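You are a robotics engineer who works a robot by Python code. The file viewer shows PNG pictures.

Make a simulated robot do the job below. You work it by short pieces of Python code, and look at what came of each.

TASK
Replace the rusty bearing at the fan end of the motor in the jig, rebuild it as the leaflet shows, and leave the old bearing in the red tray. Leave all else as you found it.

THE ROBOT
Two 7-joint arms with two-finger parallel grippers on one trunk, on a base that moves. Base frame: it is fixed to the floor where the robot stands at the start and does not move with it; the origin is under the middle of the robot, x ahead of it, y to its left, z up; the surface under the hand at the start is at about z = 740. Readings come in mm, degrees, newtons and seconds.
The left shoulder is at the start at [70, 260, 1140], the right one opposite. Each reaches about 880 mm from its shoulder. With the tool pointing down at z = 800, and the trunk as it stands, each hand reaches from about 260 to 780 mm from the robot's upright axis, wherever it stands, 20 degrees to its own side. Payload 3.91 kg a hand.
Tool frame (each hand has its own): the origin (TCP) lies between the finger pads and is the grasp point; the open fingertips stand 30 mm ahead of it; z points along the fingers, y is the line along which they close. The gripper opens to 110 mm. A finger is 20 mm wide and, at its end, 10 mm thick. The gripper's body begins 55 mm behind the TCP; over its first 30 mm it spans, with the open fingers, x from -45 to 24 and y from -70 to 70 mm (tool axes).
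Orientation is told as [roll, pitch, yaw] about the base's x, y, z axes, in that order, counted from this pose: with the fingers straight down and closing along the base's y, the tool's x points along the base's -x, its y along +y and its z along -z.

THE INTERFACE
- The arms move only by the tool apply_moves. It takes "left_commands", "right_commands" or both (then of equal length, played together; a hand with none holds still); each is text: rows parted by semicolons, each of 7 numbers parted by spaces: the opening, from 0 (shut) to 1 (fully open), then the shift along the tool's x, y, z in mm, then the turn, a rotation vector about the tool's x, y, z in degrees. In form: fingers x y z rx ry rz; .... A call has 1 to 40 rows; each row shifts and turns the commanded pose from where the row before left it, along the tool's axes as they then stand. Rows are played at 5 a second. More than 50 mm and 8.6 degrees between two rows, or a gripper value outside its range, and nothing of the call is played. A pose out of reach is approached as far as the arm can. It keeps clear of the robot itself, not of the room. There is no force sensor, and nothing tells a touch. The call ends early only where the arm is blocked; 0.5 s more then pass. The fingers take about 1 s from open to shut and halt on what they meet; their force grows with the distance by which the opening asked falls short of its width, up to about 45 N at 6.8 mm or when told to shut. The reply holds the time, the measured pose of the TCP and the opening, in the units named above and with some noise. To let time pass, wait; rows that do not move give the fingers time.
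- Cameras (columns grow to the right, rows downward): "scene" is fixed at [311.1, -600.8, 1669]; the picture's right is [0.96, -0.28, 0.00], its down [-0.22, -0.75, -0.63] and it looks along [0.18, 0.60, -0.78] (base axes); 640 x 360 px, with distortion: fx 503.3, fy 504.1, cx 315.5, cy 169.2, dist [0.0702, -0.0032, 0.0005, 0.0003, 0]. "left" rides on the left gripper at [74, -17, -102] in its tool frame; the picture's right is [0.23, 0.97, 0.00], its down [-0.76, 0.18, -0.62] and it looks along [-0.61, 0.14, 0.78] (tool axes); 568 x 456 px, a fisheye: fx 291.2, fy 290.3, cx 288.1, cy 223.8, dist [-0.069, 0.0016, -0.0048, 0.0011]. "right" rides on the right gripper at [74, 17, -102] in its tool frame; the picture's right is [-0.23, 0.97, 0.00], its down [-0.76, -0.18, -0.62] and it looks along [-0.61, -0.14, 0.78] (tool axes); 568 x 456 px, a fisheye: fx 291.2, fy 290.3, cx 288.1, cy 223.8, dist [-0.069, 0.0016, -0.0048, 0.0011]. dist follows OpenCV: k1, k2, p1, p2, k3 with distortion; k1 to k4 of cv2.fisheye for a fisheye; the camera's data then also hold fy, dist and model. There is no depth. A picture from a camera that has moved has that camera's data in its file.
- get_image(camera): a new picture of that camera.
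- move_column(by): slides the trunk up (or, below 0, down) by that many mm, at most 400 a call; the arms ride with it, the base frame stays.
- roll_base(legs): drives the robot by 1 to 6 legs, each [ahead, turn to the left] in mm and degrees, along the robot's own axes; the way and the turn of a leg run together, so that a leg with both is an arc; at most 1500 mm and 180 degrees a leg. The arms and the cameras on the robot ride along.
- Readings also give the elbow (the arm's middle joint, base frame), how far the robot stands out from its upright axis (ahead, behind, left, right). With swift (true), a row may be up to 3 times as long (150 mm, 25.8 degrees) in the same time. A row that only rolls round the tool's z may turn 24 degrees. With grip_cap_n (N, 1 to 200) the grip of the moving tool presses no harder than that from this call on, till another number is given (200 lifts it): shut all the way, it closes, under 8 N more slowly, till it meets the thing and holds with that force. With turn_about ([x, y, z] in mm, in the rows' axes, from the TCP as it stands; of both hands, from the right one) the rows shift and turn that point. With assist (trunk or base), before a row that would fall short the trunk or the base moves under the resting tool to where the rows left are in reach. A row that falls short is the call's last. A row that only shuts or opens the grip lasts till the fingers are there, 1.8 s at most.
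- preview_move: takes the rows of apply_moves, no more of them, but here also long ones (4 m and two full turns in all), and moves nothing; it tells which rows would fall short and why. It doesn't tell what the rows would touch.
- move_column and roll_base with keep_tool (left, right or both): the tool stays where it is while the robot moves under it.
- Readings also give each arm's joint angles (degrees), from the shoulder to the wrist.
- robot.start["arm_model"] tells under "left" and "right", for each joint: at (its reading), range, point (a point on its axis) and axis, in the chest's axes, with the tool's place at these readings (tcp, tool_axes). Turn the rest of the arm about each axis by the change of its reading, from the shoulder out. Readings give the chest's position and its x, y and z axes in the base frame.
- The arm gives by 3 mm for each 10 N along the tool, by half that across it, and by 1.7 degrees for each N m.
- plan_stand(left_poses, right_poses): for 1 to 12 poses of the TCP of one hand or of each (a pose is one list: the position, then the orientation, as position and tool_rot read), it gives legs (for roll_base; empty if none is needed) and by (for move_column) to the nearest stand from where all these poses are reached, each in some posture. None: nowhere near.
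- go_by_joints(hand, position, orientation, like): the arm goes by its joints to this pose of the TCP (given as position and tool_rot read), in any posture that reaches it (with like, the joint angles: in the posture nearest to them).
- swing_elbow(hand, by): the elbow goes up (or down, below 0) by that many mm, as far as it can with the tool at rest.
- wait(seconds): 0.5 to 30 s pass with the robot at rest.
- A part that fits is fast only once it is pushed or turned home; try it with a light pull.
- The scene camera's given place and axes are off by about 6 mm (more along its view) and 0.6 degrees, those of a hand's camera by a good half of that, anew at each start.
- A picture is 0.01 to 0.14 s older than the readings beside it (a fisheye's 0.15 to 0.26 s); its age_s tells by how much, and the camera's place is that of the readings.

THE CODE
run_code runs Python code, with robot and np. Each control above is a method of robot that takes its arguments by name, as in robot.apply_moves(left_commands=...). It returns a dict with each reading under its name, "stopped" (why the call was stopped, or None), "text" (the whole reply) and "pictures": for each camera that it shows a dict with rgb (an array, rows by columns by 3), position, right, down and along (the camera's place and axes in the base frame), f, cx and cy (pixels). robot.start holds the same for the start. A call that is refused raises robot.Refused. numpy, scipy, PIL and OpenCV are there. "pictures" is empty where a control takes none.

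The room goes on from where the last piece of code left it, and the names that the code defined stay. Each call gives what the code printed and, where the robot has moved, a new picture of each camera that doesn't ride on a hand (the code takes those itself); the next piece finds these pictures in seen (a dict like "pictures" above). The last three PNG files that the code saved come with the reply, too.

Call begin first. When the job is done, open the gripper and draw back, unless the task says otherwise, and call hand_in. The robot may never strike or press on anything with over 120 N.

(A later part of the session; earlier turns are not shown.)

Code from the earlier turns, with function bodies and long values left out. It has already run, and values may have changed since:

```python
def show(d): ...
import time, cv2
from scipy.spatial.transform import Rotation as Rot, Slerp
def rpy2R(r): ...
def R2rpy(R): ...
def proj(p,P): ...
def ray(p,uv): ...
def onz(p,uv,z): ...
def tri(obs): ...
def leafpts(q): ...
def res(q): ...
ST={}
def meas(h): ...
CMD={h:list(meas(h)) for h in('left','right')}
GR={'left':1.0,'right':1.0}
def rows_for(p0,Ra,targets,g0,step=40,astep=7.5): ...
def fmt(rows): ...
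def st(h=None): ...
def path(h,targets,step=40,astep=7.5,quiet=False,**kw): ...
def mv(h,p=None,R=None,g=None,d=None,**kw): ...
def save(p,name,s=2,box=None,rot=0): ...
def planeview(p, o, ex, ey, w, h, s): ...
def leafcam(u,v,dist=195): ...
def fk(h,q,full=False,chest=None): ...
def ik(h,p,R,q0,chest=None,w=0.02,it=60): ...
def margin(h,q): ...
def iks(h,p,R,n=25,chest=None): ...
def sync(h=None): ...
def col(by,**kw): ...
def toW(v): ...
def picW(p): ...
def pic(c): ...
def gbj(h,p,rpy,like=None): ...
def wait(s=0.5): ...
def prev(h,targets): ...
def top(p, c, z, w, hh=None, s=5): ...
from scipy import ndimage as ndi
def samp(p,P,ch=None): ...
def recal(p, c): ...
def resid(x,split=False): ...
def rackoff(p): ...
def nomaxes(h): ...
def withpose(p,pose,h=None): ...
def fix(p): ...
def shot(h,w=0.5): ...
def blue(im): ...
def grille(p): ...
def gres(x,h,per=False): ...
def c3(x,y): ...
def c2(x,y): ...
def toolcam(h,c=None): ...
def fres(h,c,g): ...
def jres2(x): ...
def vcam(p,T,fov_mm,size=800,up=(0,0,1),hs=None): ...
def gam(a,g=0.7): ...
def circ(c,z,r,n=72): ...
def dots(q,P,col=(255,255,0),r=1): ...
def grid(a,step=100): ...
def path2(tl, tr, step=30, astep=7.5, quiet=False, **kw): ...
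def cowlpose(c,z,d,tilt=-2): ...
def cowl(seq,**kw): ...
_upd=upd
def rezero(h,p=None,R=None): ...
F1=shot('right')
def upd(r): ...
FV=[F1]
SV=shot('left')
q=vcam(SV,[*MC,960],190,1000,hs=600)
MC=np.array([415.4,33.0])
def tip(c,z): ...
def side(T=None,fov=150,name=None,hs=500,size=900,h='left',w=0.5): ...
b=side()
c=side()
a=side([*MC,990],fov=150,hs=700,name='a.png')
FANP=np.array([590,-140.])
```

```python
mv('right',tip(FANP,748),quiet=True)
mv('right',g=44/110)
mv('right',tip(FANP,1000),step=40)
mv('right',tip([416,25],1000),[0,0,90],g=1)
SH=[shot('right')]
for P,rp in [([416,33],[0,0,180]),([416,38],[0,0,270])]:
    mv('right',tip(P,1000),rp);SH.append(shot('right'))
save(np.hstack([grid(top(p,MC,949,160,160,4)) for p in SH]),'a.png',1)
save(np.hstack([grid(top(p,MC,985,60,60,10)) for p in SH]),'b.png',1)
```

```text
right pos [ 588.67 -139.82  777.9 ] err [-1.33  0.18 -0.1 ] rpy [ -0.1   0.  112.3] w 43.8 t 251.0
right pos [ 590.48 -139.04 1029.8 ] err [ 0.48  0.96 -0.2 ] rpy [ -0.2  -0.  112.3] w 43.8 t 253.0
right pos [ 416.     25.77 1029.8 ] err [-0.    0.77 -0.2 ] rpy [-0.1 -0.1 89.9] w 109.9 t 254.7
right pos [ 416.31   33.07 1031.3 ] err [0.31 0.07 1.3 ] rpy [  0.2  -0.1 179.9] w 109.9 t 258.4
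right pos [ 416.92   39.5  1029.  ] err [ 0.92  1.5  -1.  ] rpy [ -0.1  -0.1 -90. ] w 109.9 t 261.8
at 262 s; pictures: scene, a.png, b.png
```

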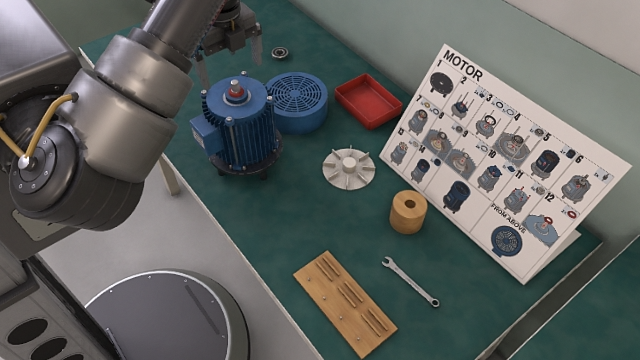

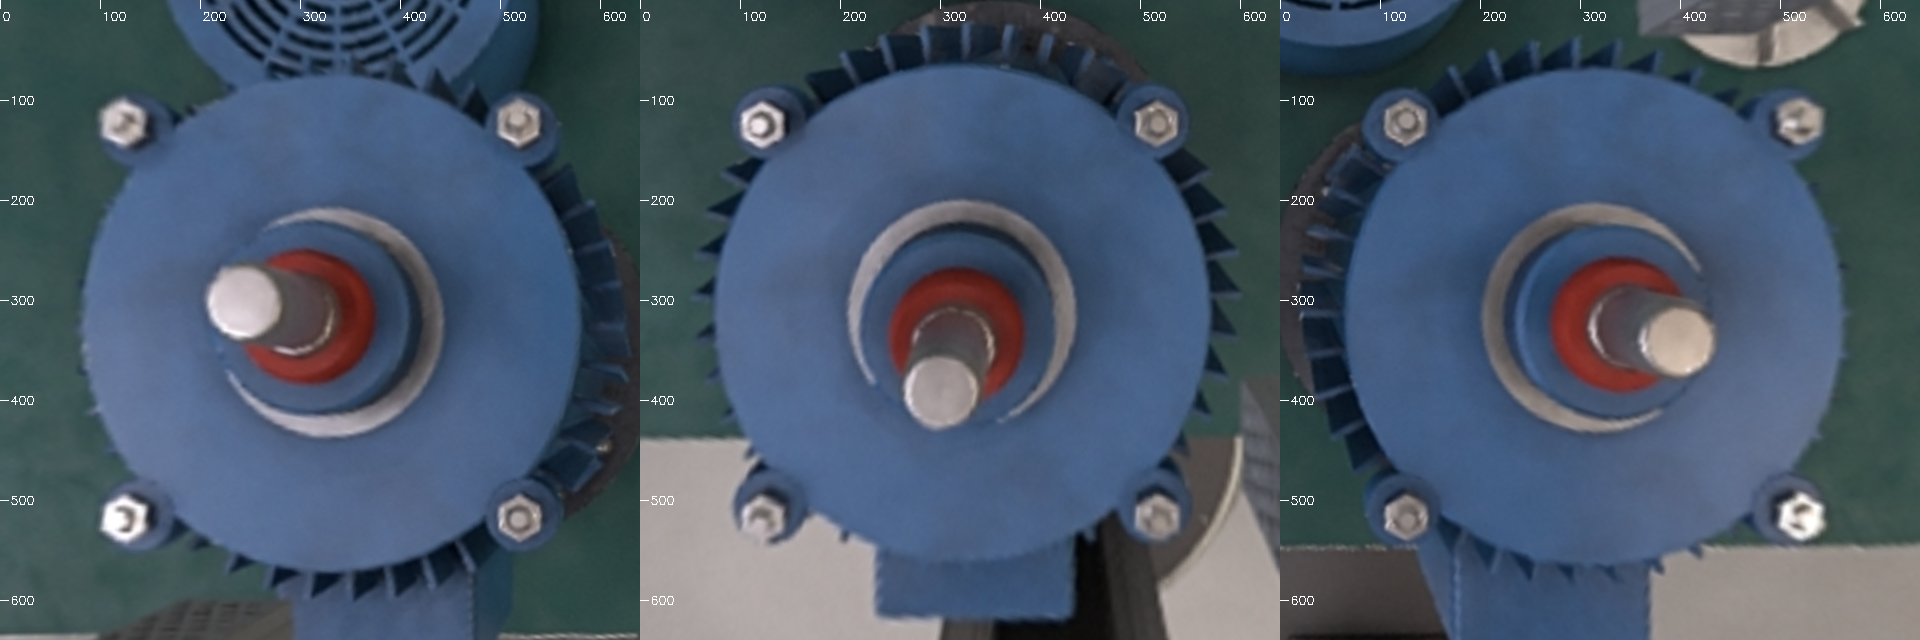

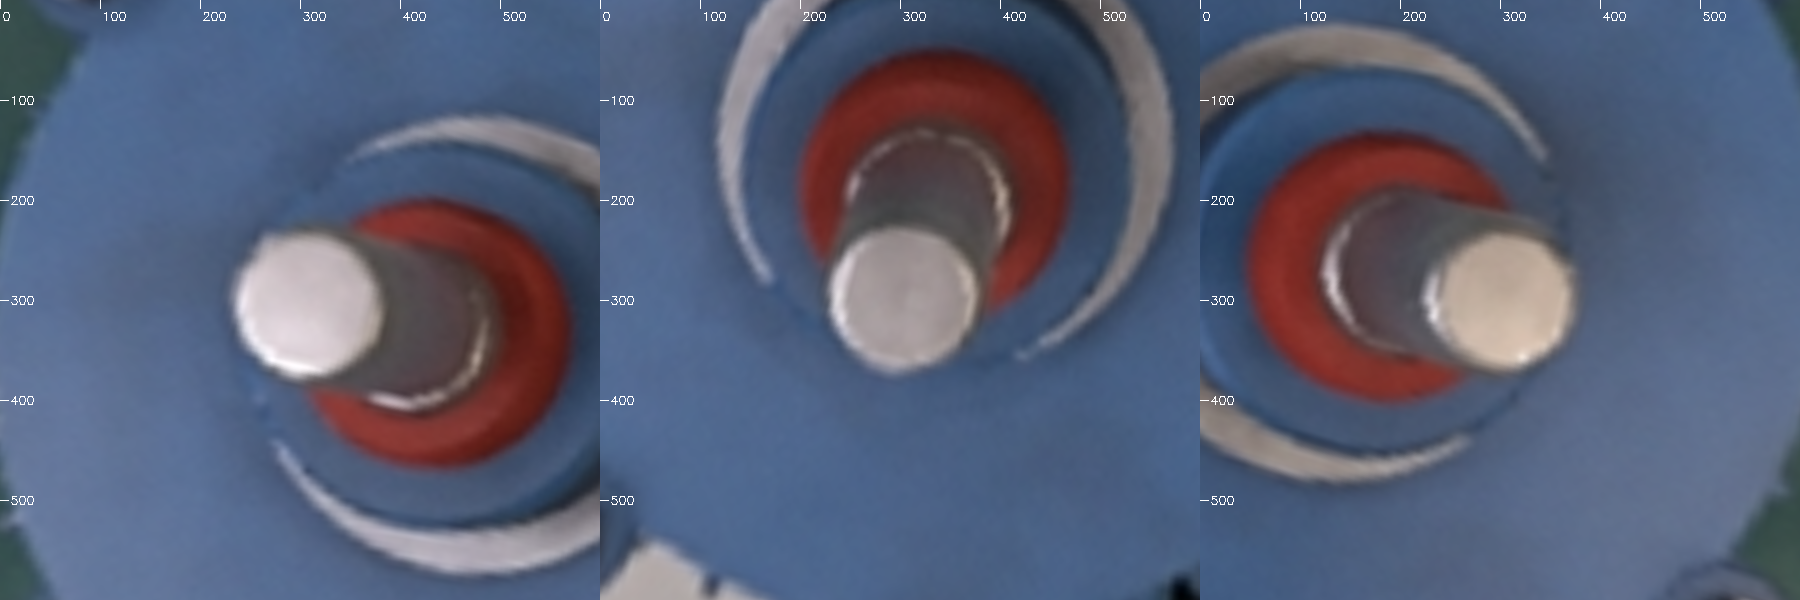

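```python
MC=np.array([415.2,32.6])
def probe(h,c,z0,z1,dz=0.7,R=None,stall=2):
    # lower the tip in steps; returns list
    out=[];mv(h,tip(c,z0),R,quiet=True,step=15);wait(0.5);z=z0;n=0;last=meas(h)[0][2]
    e0=last-CMD[h][0][2]
    while z>z1:
        z-=dz;mv(h,tip(c,z),quiet=True);wait(0.5);m=meas(h)[0][2];out.append((round(z,1),round(m-30,1)))
        n=n+1 if abs(m-last)<0.25*dz+0.01 else 0
        last=m
        if n>=stall and m-CMD[h][0][2]>0.8: break
    print(out);return z
mv('right',tip(MC,1000),[0,0,180],g=38/110);mv('right',tip(MC,1000),[0,0,90])
z=probe('right',MC,960,953.5)
a=side([*MC,962],fov=90,name='a.png')
```

```text
right pos [ 414.51   32.06 1029.4 ] err [-0.69 -0.54 -0.6 ] rpy [  0.1  -0.1 179.9] w 37.8 t 265.1
right pos [ 415.73   32.97 1028.6 ] err [ 0.53  0.37 -1.4 ] rpy [ 0.  -0.1 90. ] w 37.8 t 268.0
[(959.3, np.float64(959.8)), (958.6, np.float64(959.8)), (957.9, np.float64(958.5)), (957.2, np.float64(956.6)), (956.5, np.float64(956.6)), (955.8, np.float64(956.6))]
at 276 s; pictures: scene, a.png
```

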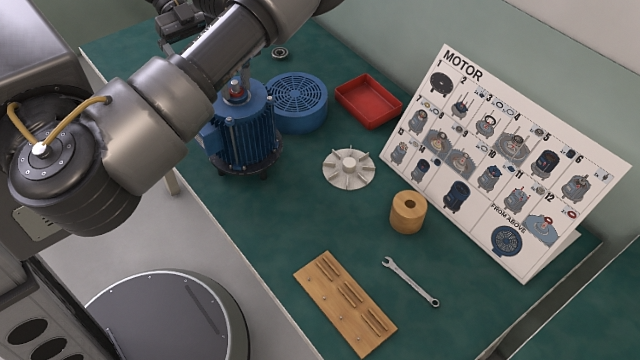

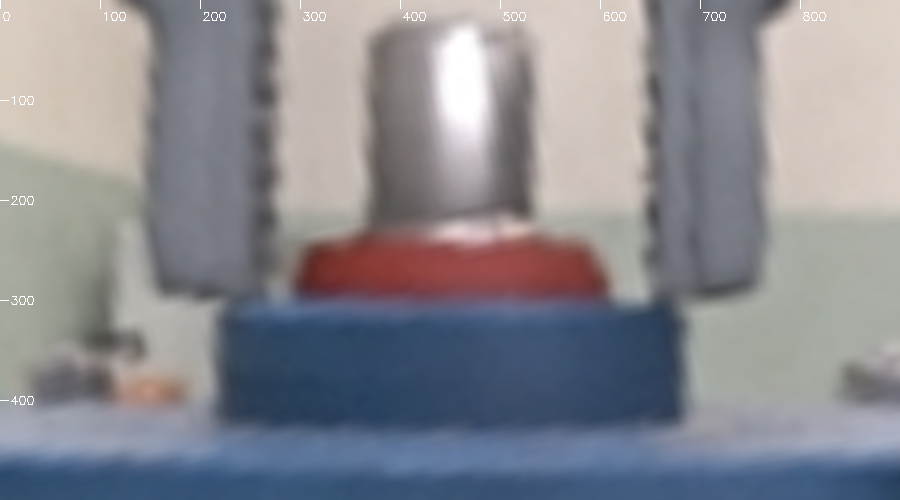

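```python
mv('right',tip(MC,956.6))
mv('right',g=0,grip_cap_n=25)
a=side([*MC,968],fov=90,hs=400)
for z in [958.5,961,965]: mv('right',tip(MC,z))
b=side([*MC,968],fov=90,hs=400)
save(np.vstack([a['rgb'],b['rgb']]),'a.png',1)
```

```text
right pos [415.72  32.66 986.6 ] err [0.52 0.06 0.  ] rpy [ 0.  0. 90.] w 37.8 t 276.0
right pos [416.03  32.64 986.5 ] err [ 0.83  0.04 -0.1 ] rpy [-0.   0.1 90.1] w 29.7 t 277.0
right pos [415.96  32.45 988.8 ] err [ 0.76 -0.15  0.3 ] rpy [ 0.   0.  90.1] w 29.7 t 278.2
right pos [416.2   33.33 990.6 ] err [ 1.    0.73 -0.4 ] rpy [-0.   0.1 90.1] w 29.7 t 278.6
right pos [414.99  32.73 995.1 ] err [-0.21  0.13  0.1 ] rpy [ 0.   0.  90.1] w 29.7 t 279.2
at 280 s; pictures: scene, a.png
```

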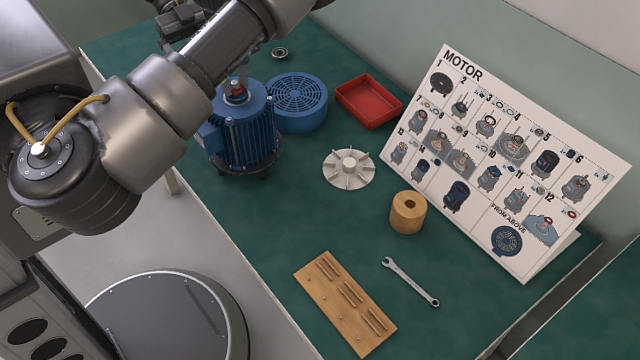

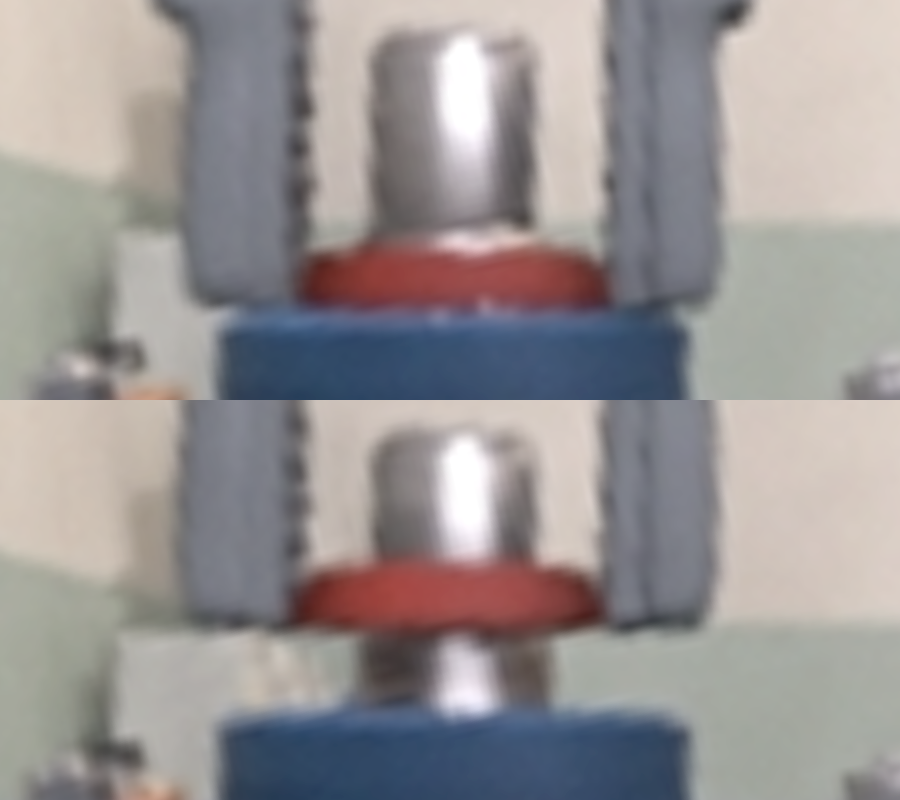

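```python
mv('right',tip(MC,1000),step=8)
RINGREF=shot('right');a=side([*MC,975],fov=90,hs=700,name='a.png')
RP=np.array([490,-250.])
mv('right',tip(RP,1000));mv('right',tip(RP,760))
z=probe('right',RP,743,737)
p=shot('right');save(np.hstack([RINGREF['rgb'][100:280,200:380],p['rgb'][100:280,200:380]]),'b.png',4)
```

```text
right pos [ 415.54   34.12 1031.4 ] err [0.34 1.52 1.4 ] rpy [ 0.   0.  90.1] w 29.7 t 281.0
right pos [ 489.85 -249.23 1030.3 ] err [-0.15  0.77  0.3 ] rpy [-0.   0.1 90.1] w 29.7 t 284.3
right pos [ 489.96 -249.49  789.7 ] err [-0.04  0.51 -0.3 ] rpy [ 0.   0.  90.1] w 29.7 t 285.9
[(742.3, np.float64(743.7)), (741.6, np.float64(741.9)), (740.9, np.float64(741.9)), (740.2, np.float64(740.5)), (739.5, np.float64(740.5)), (738.8, np.float64(740.5))]
at 293 s; pictures: scene, a.png, b.png
```

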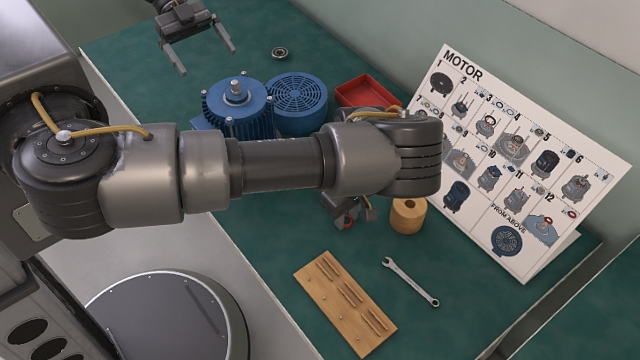

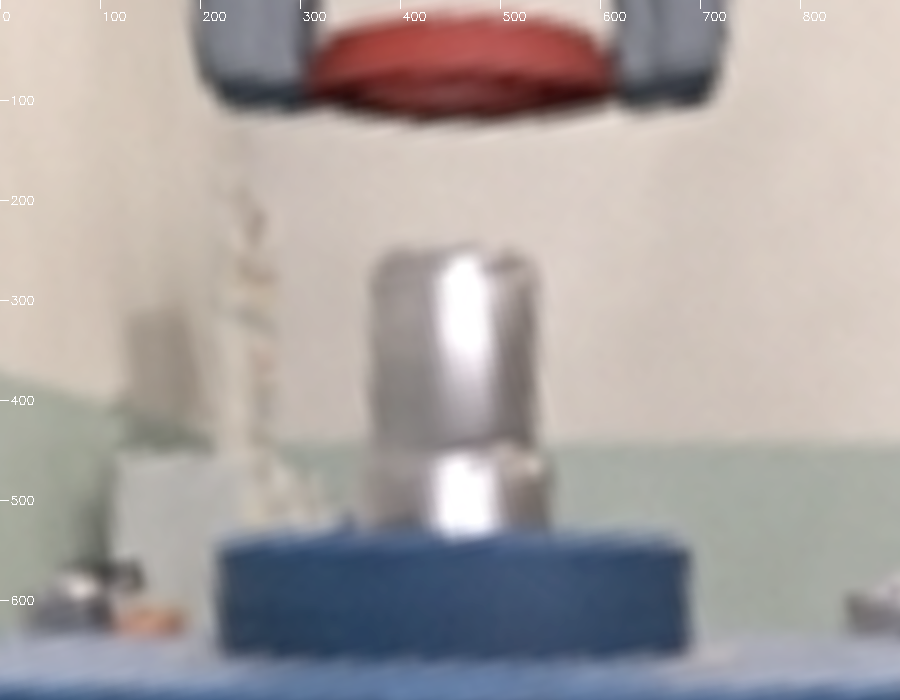

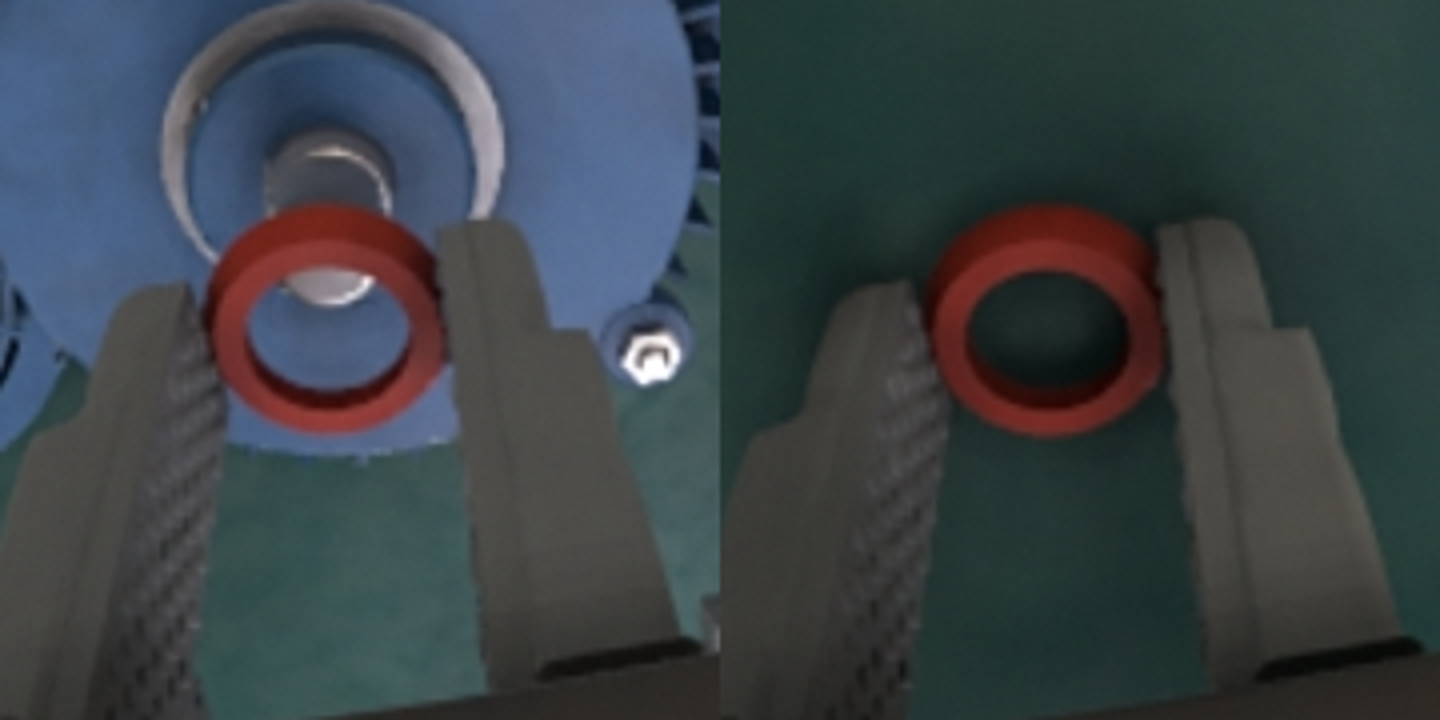

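```python
mv('right',tip(RP,740.7),quiet=True);mv('right',g=40/110,grip_cap_n=200)
mv('right',tip(RP,1000))
MC=np.array([415.35,32.65])
NUT={'FL':MC+[49.5,49.5],'FR':MC+[49.5,-49.5],'NL':MC+[-49.5,49.5],'NR':MC+[-49.5,-49.5]}
mv('right',tip(NUT['FL'],1000),[0,0,60],g=24/110)
mv('right',tip(NUT['FL'],958),step=20)
p=shot('right');st()
a=grid(top(p,NUT['FL'],949,40,40,15))
b=side([*NUT['FL'],950],fov=40,size=600,hs=600)
save(np.hstack([a,grid(b['rgb'])]),'a.png',1)
print(ST['text'])
```

```text
right pos [ 489.44 -248.64  771.1 ] err [-0.56  1.36  0.4 ] rpy [ 0.   0.  90.1] w 39.7 t 294.4
right pos [ 489.54 -249.21 1029.5 ] err [-0.46  0.79 -0.5 ] rpy [ 0.1  0.  90.1] w 39.7 t 296.5
right pos [ 466.22   82.25 1031.7 ] err [1.37 0.1  1.7 ] rpy [ 0.   0.2 59.9] w 23.9 t 298.9
right pos [466.16  82.38 988.4 ] err [1.31 0.23 0.4 ] rpy [ 0.   0.2 59.9] w 23.9 t 299.9
left [416.62 164.8  974.2 ] [ -0.4 -64.9 -89.7] w 110.0 j [85.4, 58.4, -117.4, 119.8, -9.3, 20.3, 58.9] t 300.4
right [465.88  82.49 988.6 ] [ 0.   0.1 60. ] w 23.9 j [105.1, -12.9, -109.4, 84.9, -68.7, 16.6, 129.2] t 300.4
time_s: 300.9
left_position: [326.7, 306.6, 974.2]
left_tool_rot: [-0.4, -64.9, -68.1]
left_width: 110.0
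left_joint angles: [85.4, 58.4, -117.4, 119.8, -9.3, 20.3, 58.9]
left_elbow: [53.0, 633.9, 1207.3]
right_position: [402.9, 248.1, 988.7]
right_tool_rot: [0.0, 0.1, 81.5]
right_width: 23.9
right_joint angles: [105.1, -12.9, -109.4, 84.9, -68.7, 16.6, 129.2]
right_elbow: [448.5, 23.0, 1326.1]
trunk travel left (down, up): [-749.0, 191.0]
robot x, y, heading: [-2.2, 0.4, 22.2]
stands out: [527.0, 284.0, 646.0, 328.0]
chest position: [0.3, -0.8, 1241.9]
chest axes: [[0.9252, 0.3796, -0.0002], [-0.3796, 0.9252, -0.0003], [0.0001, 0.0003, 1.0]]
at 301 s; pictures: scene, a.png
```

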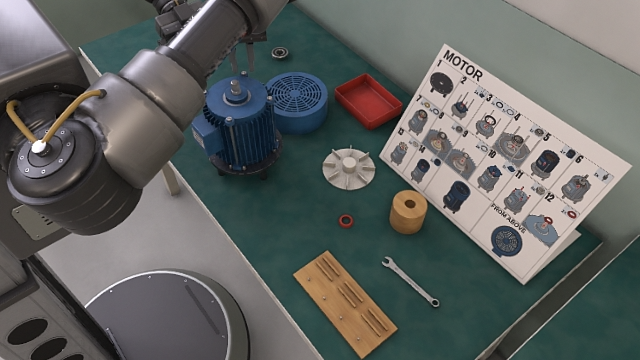

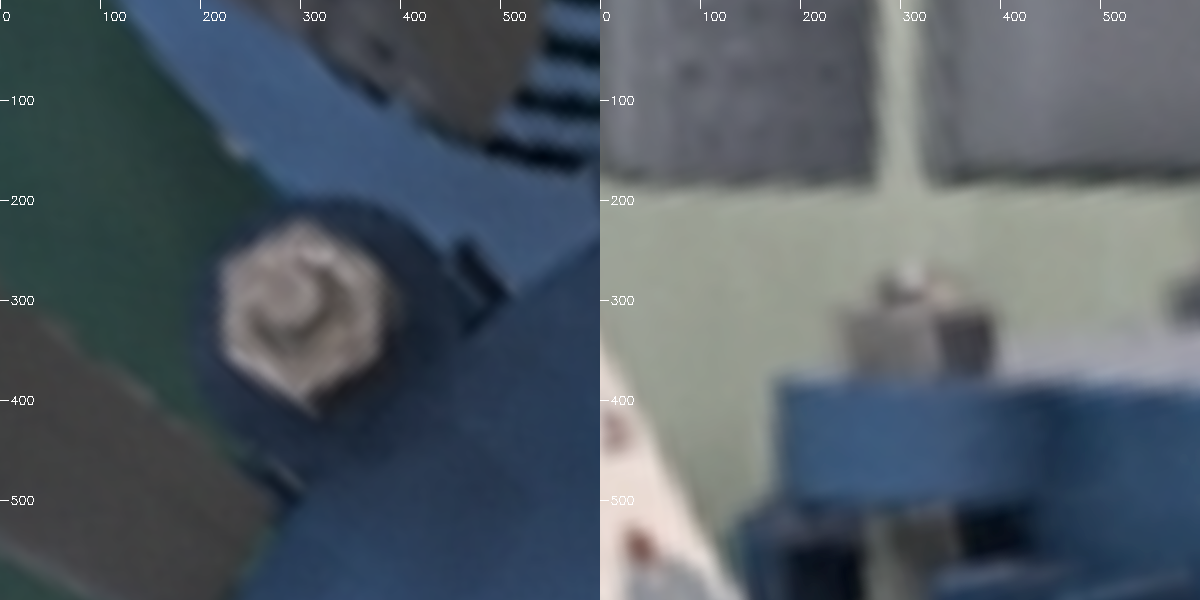

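```python
c=NUT['FL']+[-0.9,-0.2]
mv('right',tip(c,945.4),step=8)
a=side([*NUT['FL'],950],fov=50,size=500,hs=400)
mv('right',g=0)
b=side([*NUT['FL'],950],fov=50,size=500,hs=400)
ims=[a['rgb'],b['rgb']];ims2=[]
for y in [64,68,74,80]:
    mv('right',R=[0,0,y]);
    p=shot('right');ims2.append(p['rgb'][150:240,245:335])
ims.append(side([*NUT['FL'],950],fov=50,size=500,hs=400)['rgb'])
save(np.hstack(ims),'a.png',1);save(np.hstack(ims2),'b.png',4.5)
```

```text
right pos [463.21  83.33 974.2 ] err [-0.74  1.38 -1.2 ] rpy [ 0.1  0.2 60. ] w 23.9 t 301.7
right pos [463.64  82.52 975.1 ] err [-0.31  0.57 -0.3 ] rpy [ 0.   0.1 59.9] w 9.0 t 302.7
right pos [463.73  82.48 975.1 ] err [-0.22  0.53 -0.3 ] rpy [-0.1  0.2 64. ] w 9.0 t 303.8
right pos [463.64  82.52 975.1 ] err [-0.31  0.57 -0.3 ] rpy [-0.3  0.2 67.8] w 9.0 t 305.0
right pos [463.73  82.48 975.1 ] err [-0.22  0.53 -0.3 ] rpy [ 0.   0.3 73.9] w 9.0 t 306.1
right pos [463.64  82.52 975.1 ] err [-0.31  0.57 -0.3 ] rpy [-0.1  0.2 79.9] w 9.0 t 307.2
at 308 s; pictures: scene, a.png, b.png
```

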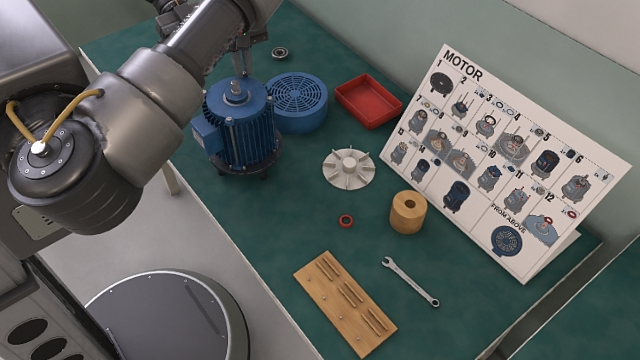

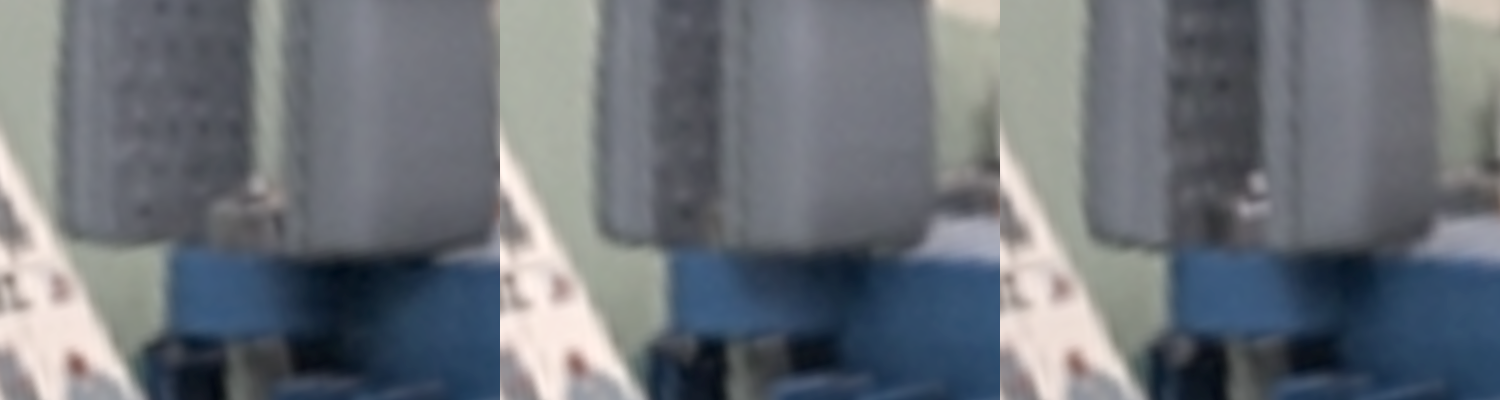

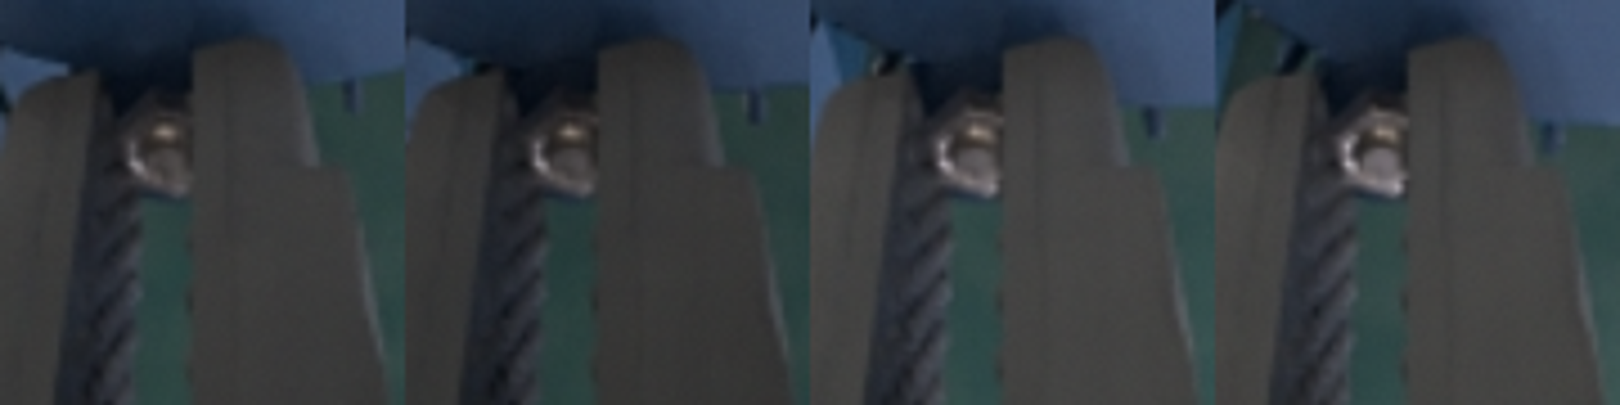

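```python
def yaw(h):
    return R2rpy(CMD[h][1])[2]
def roll(h,dy,step=20,g=None,quiet=True):
    R=CMD[h][1];g=GR[h] if g is None else g
    n=int(np.ceil(abs(dy)/step-1e-9))
    r=upd(robot.apply_moves(**{h+'_commands':fmt([[g,0,0,0,0,0,-dy/n]]*n)}))
    if r['stopped']: print('STOPPED',r['text']);sync(h);return r
    CMD[h][1]=R@Rot.from_rotvec([0,0,-np.radians(dy)]).as_matrix();GR[h]=g
    if not quiet: print(h,'err',meas(h)[0]-CMD[h][0],'rpy',ST[h+'_tool_rot'],'w',ST[h+'_width'],'j7',ST[h+'_joint angles'][6],'t',ST['time_s'])
    return r
def grip(h,w,**kw):
    mv(h,g=w/110,quiet=True,**kw);return ST[h+'_width']
roll('right',130,quiet=False);mv('right',d=[0,0,0.4],quiet=True);roll('right',130,quiet=False)
grip('right',20);roll('right',-250,quiet=False)
a=side([*NUT['FL'],950],fov=40,size=500,hs=400)
roll('right',-50);print(grip('right',0))
roll('right',150,quiet=False);mv('right',d=[0,0,0.8],quiet=True);roll('right',150,quiet=False)
grip('right',20);roll('right',-250,quiet=False)
b=side([*NUT['FL'],950],fov=40,size=500,hs=400)
p=shot('right')
save(np.hstack([grid(a['rgb']),grid(b['rgb']),grid(top(p,NUT['FL'],951,40,40,10))]),'a.png',1)
```

```text
right err [-0.28  0.66  0.  ] rpy [   0.2    0.  -150.1] w 9.0 j7 -14.5 t 310.0
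right err [-0.09  0.59  0.4 ] rpy [  0.1  -0.3 -19.9] w 9.0 j7 -142.8 t 312.1
right err [-0.71  2.02 -1.8 ] rpy [-0.2  0.1 90. ] w 20.2 j7 98.4 t 316.2
9.2
right err [ 1.28  2.41 -0.4 ] rpy [   0.3    0.1 -169.8] w 9.2 j7 5.1 t 320.6
right err [ 0.93  0.72 -0.8 ] rpy [  0.    0.  -19.8] w 9.2 j7 -143.2 t 323.0
right err [0.74 1.33 0.6 ] rpy [-0.2  0.1 90. ] w 19.9 j7 98.5 t 326.9
at 328 s; pictures: scene, a.png
```

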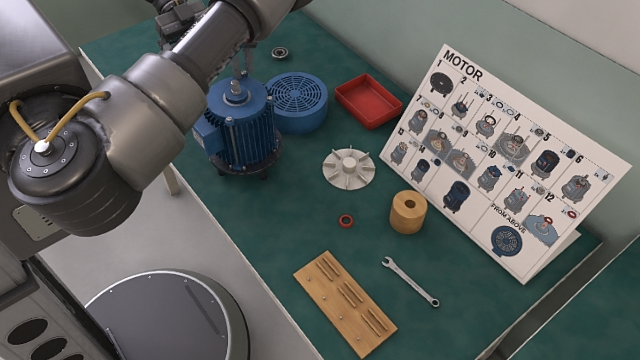

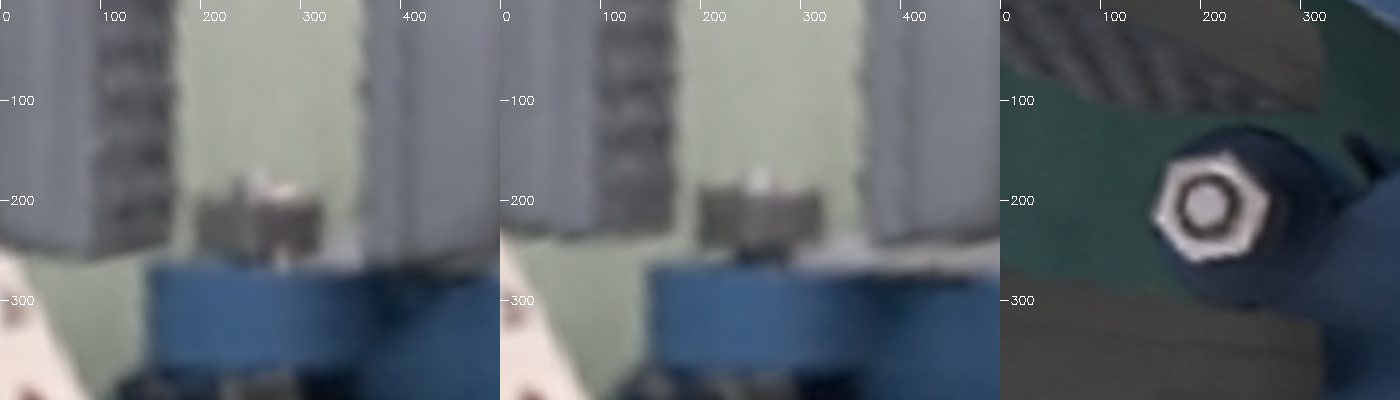

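```python
def setyaw(h,y,lo=20):
    cur=(yaw(h)-lo)%360+lo
    if abs(y-cur)>1e-6: roll(h,y-cur,step=22)
def unscrew(c,turned,nmax,y0=40,h='right',zb=945.4,testfrom=2.5,ims=None):
    for k in range(nmax):
        grip(h,20);setyaw(h,y0);mv(h,tip(c,zb+turned/360),quiet=True)
        w=grip(h,0)
        for j in range(2):
            mv(h,d=[0,0,0.42],quiet=True);roll(h,150)
        turned+=300;w2=ST[h+'_width'];e=None
        if turned/360>testfrom:
            z0=meas(h)[0][2];mv(h,d=[0,0,4],quiet=True);wait(0.5);e=meas(h)[0][2]-CMD[h][0][2]
            if ims is not None: ims.append(side([*c,952],fov=40,size=300,hs=300,w=0)['rgb'])
            print(turned,w,w2,'pull err',round(e,1),'moved',round(meas(h)[0][2]-z0,1))
            if e>-2.0: return turned,True
            mv(h,d=[0,0,-4],quiet=True)
        else: print(turned,w,w2)
    return turned,False
ims=[]
c=NUT['FL']+[-0.9,-0.3]
turned,free=unscrew(c,580,8,ims=ims);print(turned,free)
save(np.hstack(ims),'a.png',1)
```

```text
880 8.6 8.6
1180 8.9 8.9 pull err -4.0 moved 0.0
1480 9.0 9.0 pull err -4.3 moved 0.0
1780 9.0 9.0 pull err -4.0 moved 0.0
2080 9.1 9.1 pull err -0.9 moved 2.7
2080 True
at 382 s; pictures: scene, a.png
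```

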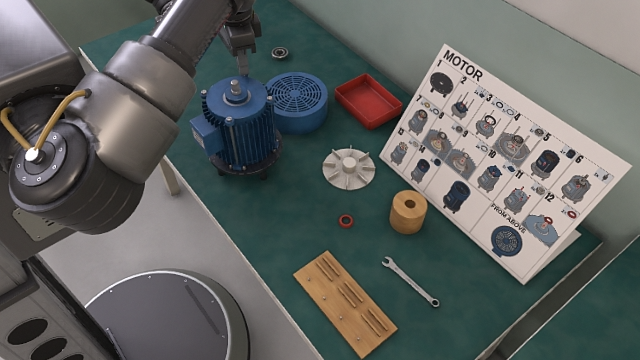

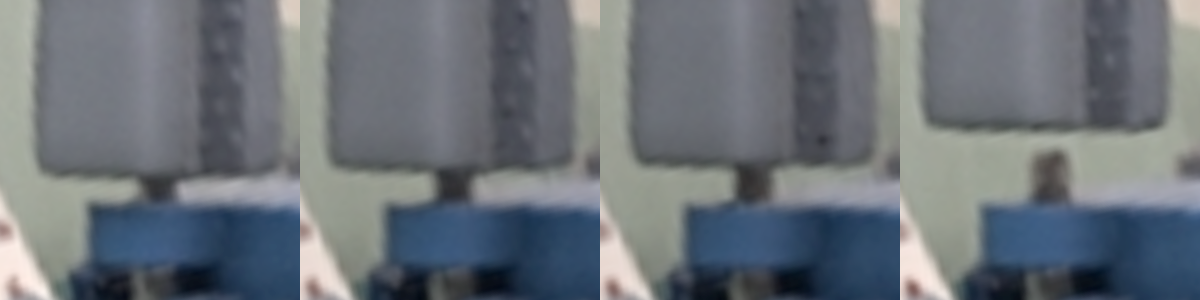

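```python
mv('right',tip(c,1000),step=20)
setyaw('right',90)
NREF=[shot('right')]
PEG=[np.array([340.4,y]) for y in(-311.7,-361.8,-412.1,-462.4)]
mv('right',tip([400,-300],1000));mv('right',tip(PEG[0],790));mv('right',tip(PEG[0],770))
p=shot('right')
save(np.hstack([NREF[0]['rgb'][130:250,230:350],p['rgb'][130:250,230:350]]),'a.png',6)
save(grid(top(p,PEG[0],751,40,40,15)),'b.png',1)
```

```text
right pos [ 462.39   82.37 1029.4 ] err [-1.56  0.52 -0.6 ] rpy [  0.    0.  -20.2] w 9.1 t 382.8
right pos [ 399.38 -300.63 1028.3 ] err [-0.62 -0.63 -1.7 ] rpy [-0.1  0.  90.2] w 9.1 t 389.3
right pos [ 339.42 -311.63  819.3 ] err [-0.98  0.07 -0.7 ] rpy [-0.1  0.  90.2] w 9.1 t 391.7
right pos [ 340.01 -310.68  801.  ] err [-0.39  1.02  1.  ] rpy [-0.1  0.  90.2] w 9.1 t 392.4
at 393 s; pictures: scene, a.png, b.png
```

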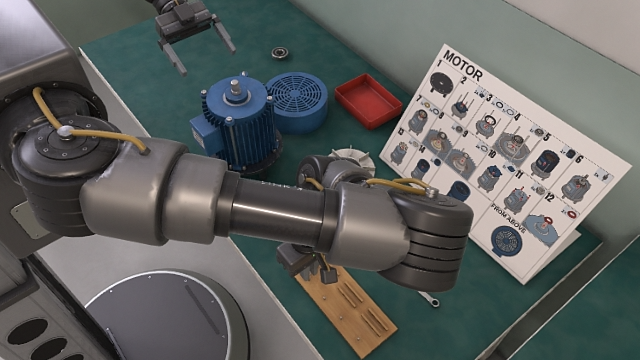

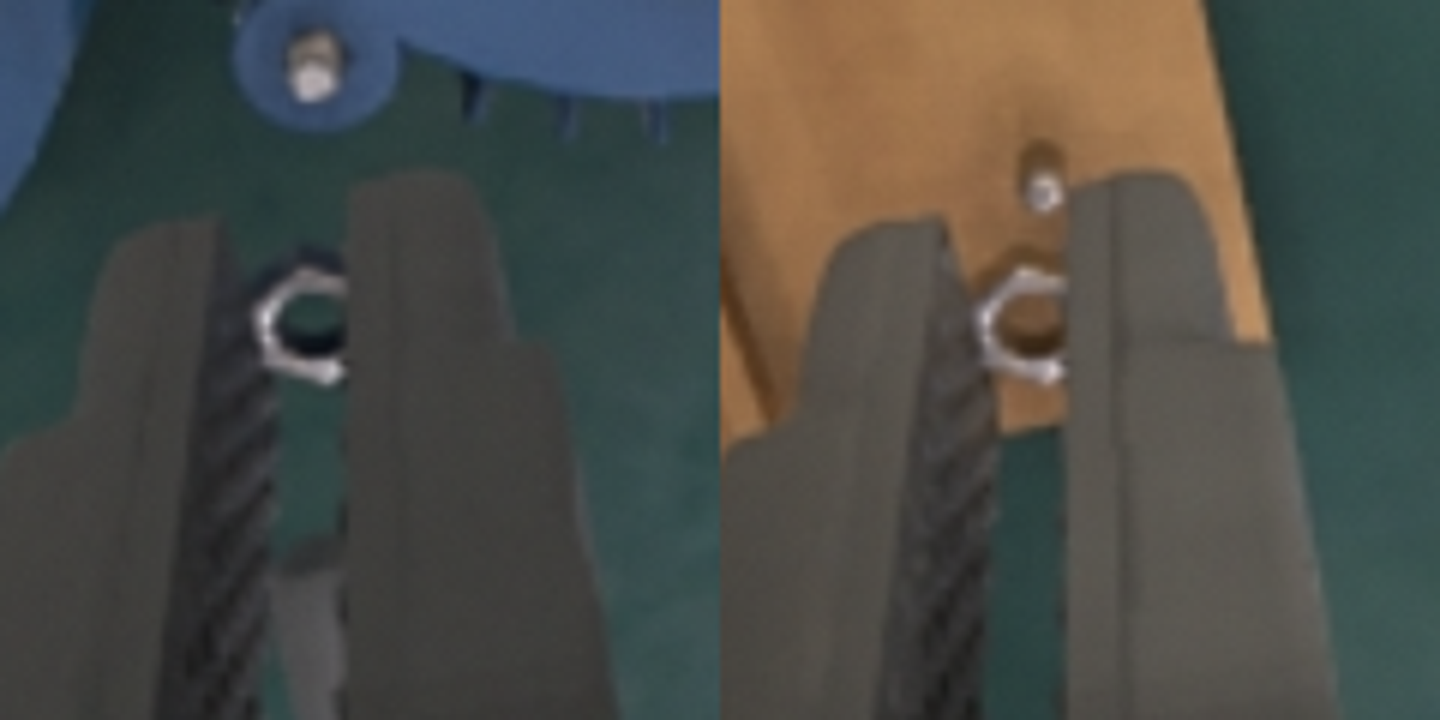

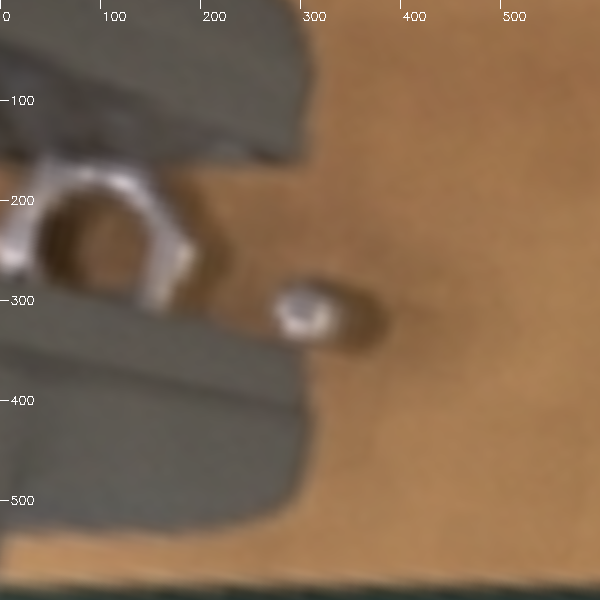

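```python
def toolview(p,z,w=30,s=15,c=(0,0)):
    # view of the tool plane z; picture right = tool +y, down = tool -x
    q=toolcam(p['hand']);q['rgb']=p['rgb']
    return planeview(q,[c[0]+w/2,c[1]-w/2,z],[0,1,0],[-1,0,0],w,w,s)
def cross(a,col=(0,255,0),rr=()):
    a=a.copy();h,w=a.shape[:2]
    cv2.line(a,(w//2-8,h//2),(w//2+8,h//2),col,1);cv2.line(a,(w//2,h//2-8),(w//2,h//2+8),col,1)
    for r in rr:
        for t in np.arange(0,6.28,0.26): cv2.circle(a,(int(round((w/2-.5+r*np.cos(t))*16)),int(round((h/2-.5+r*np.sin(t))*16))),14,col,-1,cv2.LINE_AA,4)
    return a
a=cross(toolview(p,25.7),rr=[75])
c=np.array([339.6,-312.0])
z=probe('right',c,754,744.5,dz=1.0)
p2=shot('right')
save(np.hstack([a,cross(toolview(p2,25.7),rr=[75])]),'a.png',1.5)
```

```text
[(753.0, np.float64(752.6)), (752.0, np.float64(751.3)), (751.0, np.float64(750.8)), (750.0, np.float64(749.9)), (749.0, np.float64(749.9)), (748.0, np.float64(748.4)), (747.0, np.float64(746.0)), (746.0, np.float64(746.6)), (745.0, np.float64(746.6)), (744.0, np.float64(746.6))]
at 404 s; pictures: scene, a.png
```

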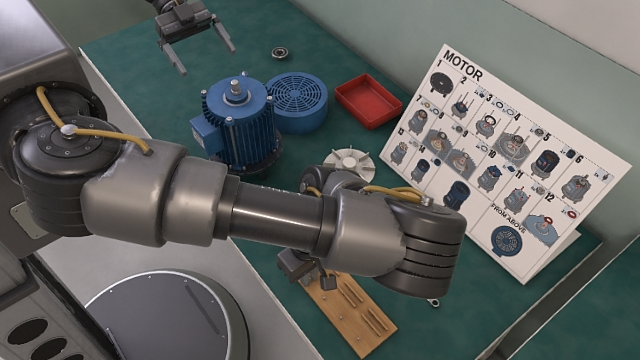

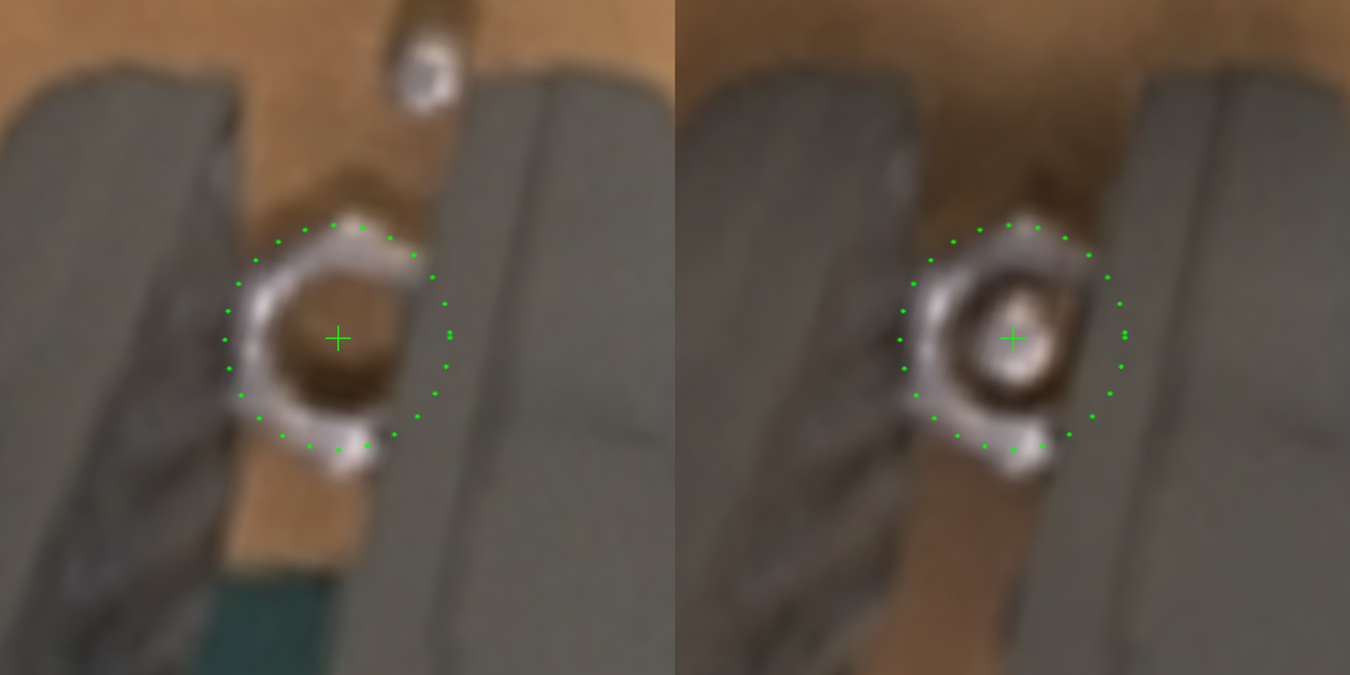

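```python
mv('right',tip(c,746.7),quiet=True);grip('right',22);mv('right',tip(c,800));PEG[0]=c.copy()
def graycenter(p,c,z,rad=8,s=15):
    im=top(p,c,z,30,30,s).astype(float);yy,xx=np.mgrid[:30*s,:30*s]
    cx=cy=15*s-.5
    for it in range(3):
        f=np.clip(im[...,0]-0.55*im[...,2],0,None);m=np.hypot(xx-cx,yy-cy)<rad*s
        th=0.35*np.percentile(f[m],80);b=ndi.binary_fill_holes((f>th)&m)
        cy,cx=ndi.center_of_mass(b)
    return np.array([c[0]+15-(cy+.5)/s,c[1]+15-(cx+.5)/s]),b.sum()/s/s
mv('right',tip([380,-250],1000),g=26/110)
ims=[];NC={}
for k in ['NR','FR','NL']:
    mv('right',tip(NUT[k],1000),[0,0,60],quiet=True);mv('right',tip(NUT[k],958),step=20)
    p=shot('right');cc,A=graycenter(p,NUT[k],949.3);print(k,cc-NUT[k],A);NC[k]=cc
    ims.append(cross(top(p,cc,949.3,30,30,15),rr=[75]))
    if k!='NL': mv('right',tip(NUT[k],1000),quiet=True)
save(np.hstack(ims),'a.png',1)
```

```text
right pos [ 340.21 -310.44  830.2 ] err [0.61 1.56 0.2 ] rpy [-0.1  0.  90.2] w 22.2 t 406.5
right pos [ 378.56 -249.16 1029.7 ] err [-1.44  0.84 -0.3 ] rpy [-0.1  0.  90.2] w 25.9 t 408.4
right pos [366.28 -14.78 988.3 ] err [0.43 2.07 0.3 ] rpy [-0.  -0.2 59.9] w 25.9 t 411.2
NR [ 0.02 -0.48] 101.96888888888888
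right pos [466.34 -15.78 987.  ] err [ 1.49  1.07 -1.  ] rpy [-0.  -0.2 59.9] w 25.9 t 414.7
FR [-0.53 -0.43] 105.14666666666668
right pos [366.02  82.34 986.9 ] err [ 0.17  0.19 -1.1 ] rpy [-0.1 -0.2 59.9] w 25.9 t 418.8
NL [-0.48 -0.51] 101.66222222222223
at 419 s; pictures: scene, a.png
```

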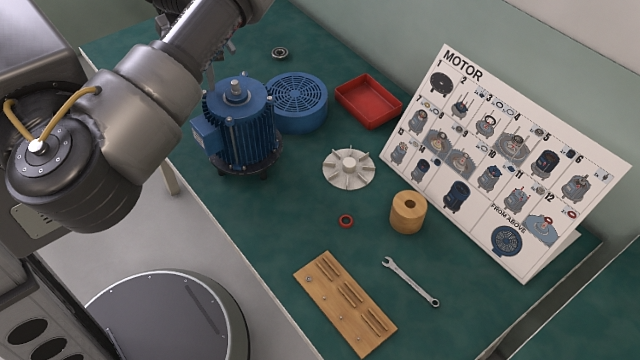

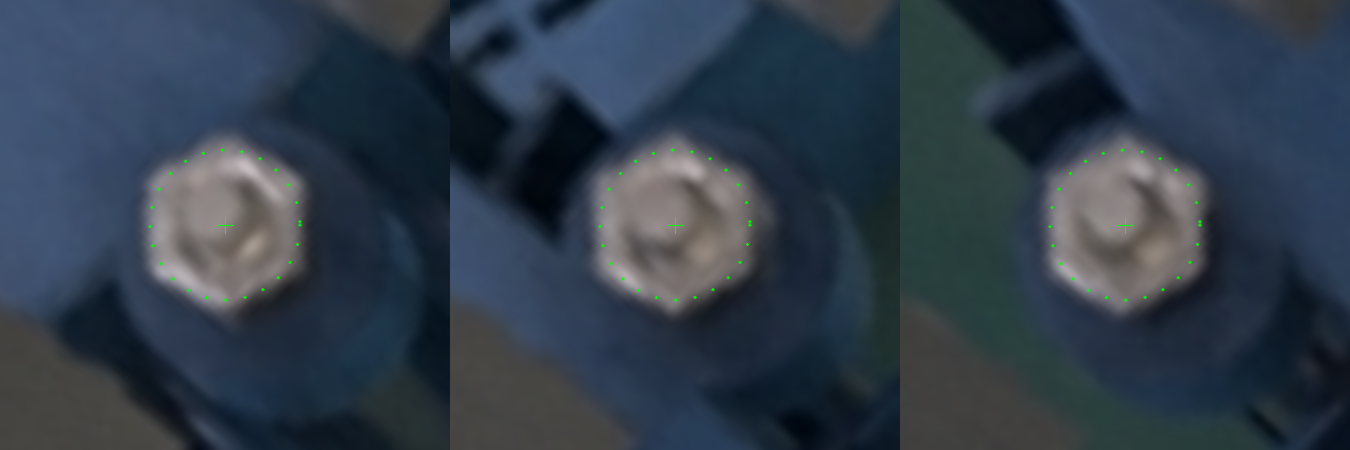

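```python
st('right');NC['FL']=NUT['FL']+[-0.9,-0.3]
ims=[];c=NC['NL']
turned,free=unscrew(c,0,8,y0=60,testfrom=4.5,ims=ims);print(turned,free);st('right')
save(np.hstack(ims),'a.png',1)
```

```text
right [366.03  82.12 986.8 ] [-0.  -0.2 59.9] w 25.9 j [106.7, -14.3, -105.7, 105.0, -66.7, 10.4, 150.0] t 419.3
300 8.9 8.9
600 8.8 8.8
900 8.8 8.8
1200 9.3 9.3
1500 9.1 9.1
1800 9.1 9.1 pull err -4.4 moved 0.0
2100 8.9 8.9 pull err -1.1 moved 4.4
2100 True
right [365.48  82.88 984.1 ] [ 0.2 -0.2 -0.1] w 8.9 j [115.3, -17.5, -115.8, 106.7, -51.4, 13.9, -145.6] t 489.7
at 490 s; pictures: scene, a.png
```

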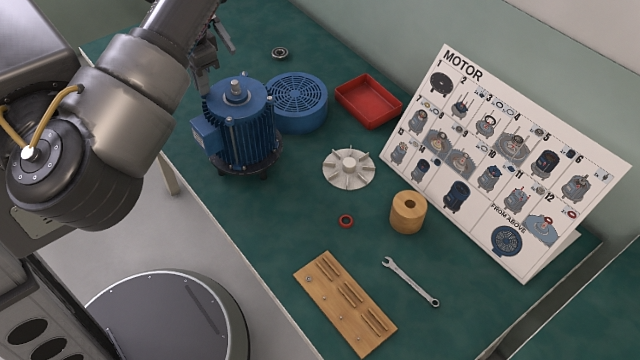

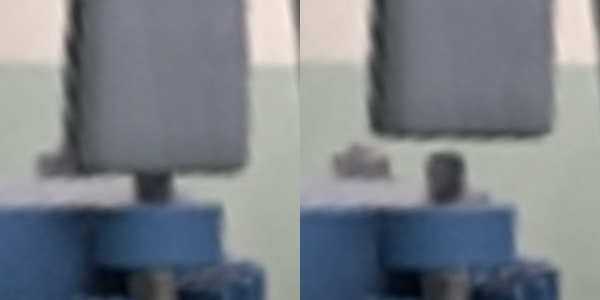

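```python
def pegcenter(p,c,z=751):
    im=top(p,c,z,8,8,20).astype(float)
    b=im[...,2]-0.45*im[...,0];b=ndi.gaussian_filter(b,3);m=b>0.45*b.max()+0.55*np.percentile(b,20)
    lab,n=ndi.label(m);k=lab[np.unravel_index(b.argmax(),b.shape)]
    cy,cx=ndi.center_of_mass(ndi.binary_fill_holes(lab==k))
    return np.array([c[0]+4-(cy+.5)/20,c[1]+4-(cx+.5)/20])
def topeg(i):
    mv('right',tip(CMD['right'][0],1000),step=20,quiet=True);setyaw('right',90)
    mv('right',tip([400,-300],1000),quiet=True);mv('right',tip(PEG[i],800),quiet=True);mv('right',tip(PEG[i],780))
    p=shot('right');cc=pegcenter(p,PEG[i]);print(cc-PEG[i])
    save(np.hstack([cross(toolview(p,25.7),rr=[75]),cross(top(p,cc,751,30,30,15))]),'a.png',1.5)
    return cc
cc=topeg(1)
```

```text
right pos [ 339.81 -361.69  808.1 ] err [-0.59  0.11 -1.9 ] rpy [-0.1  0.1 89.9] w 8.9 t 500.2
[-0.25  0.4 ]
at 501 s; pictures: scene, a.png
```

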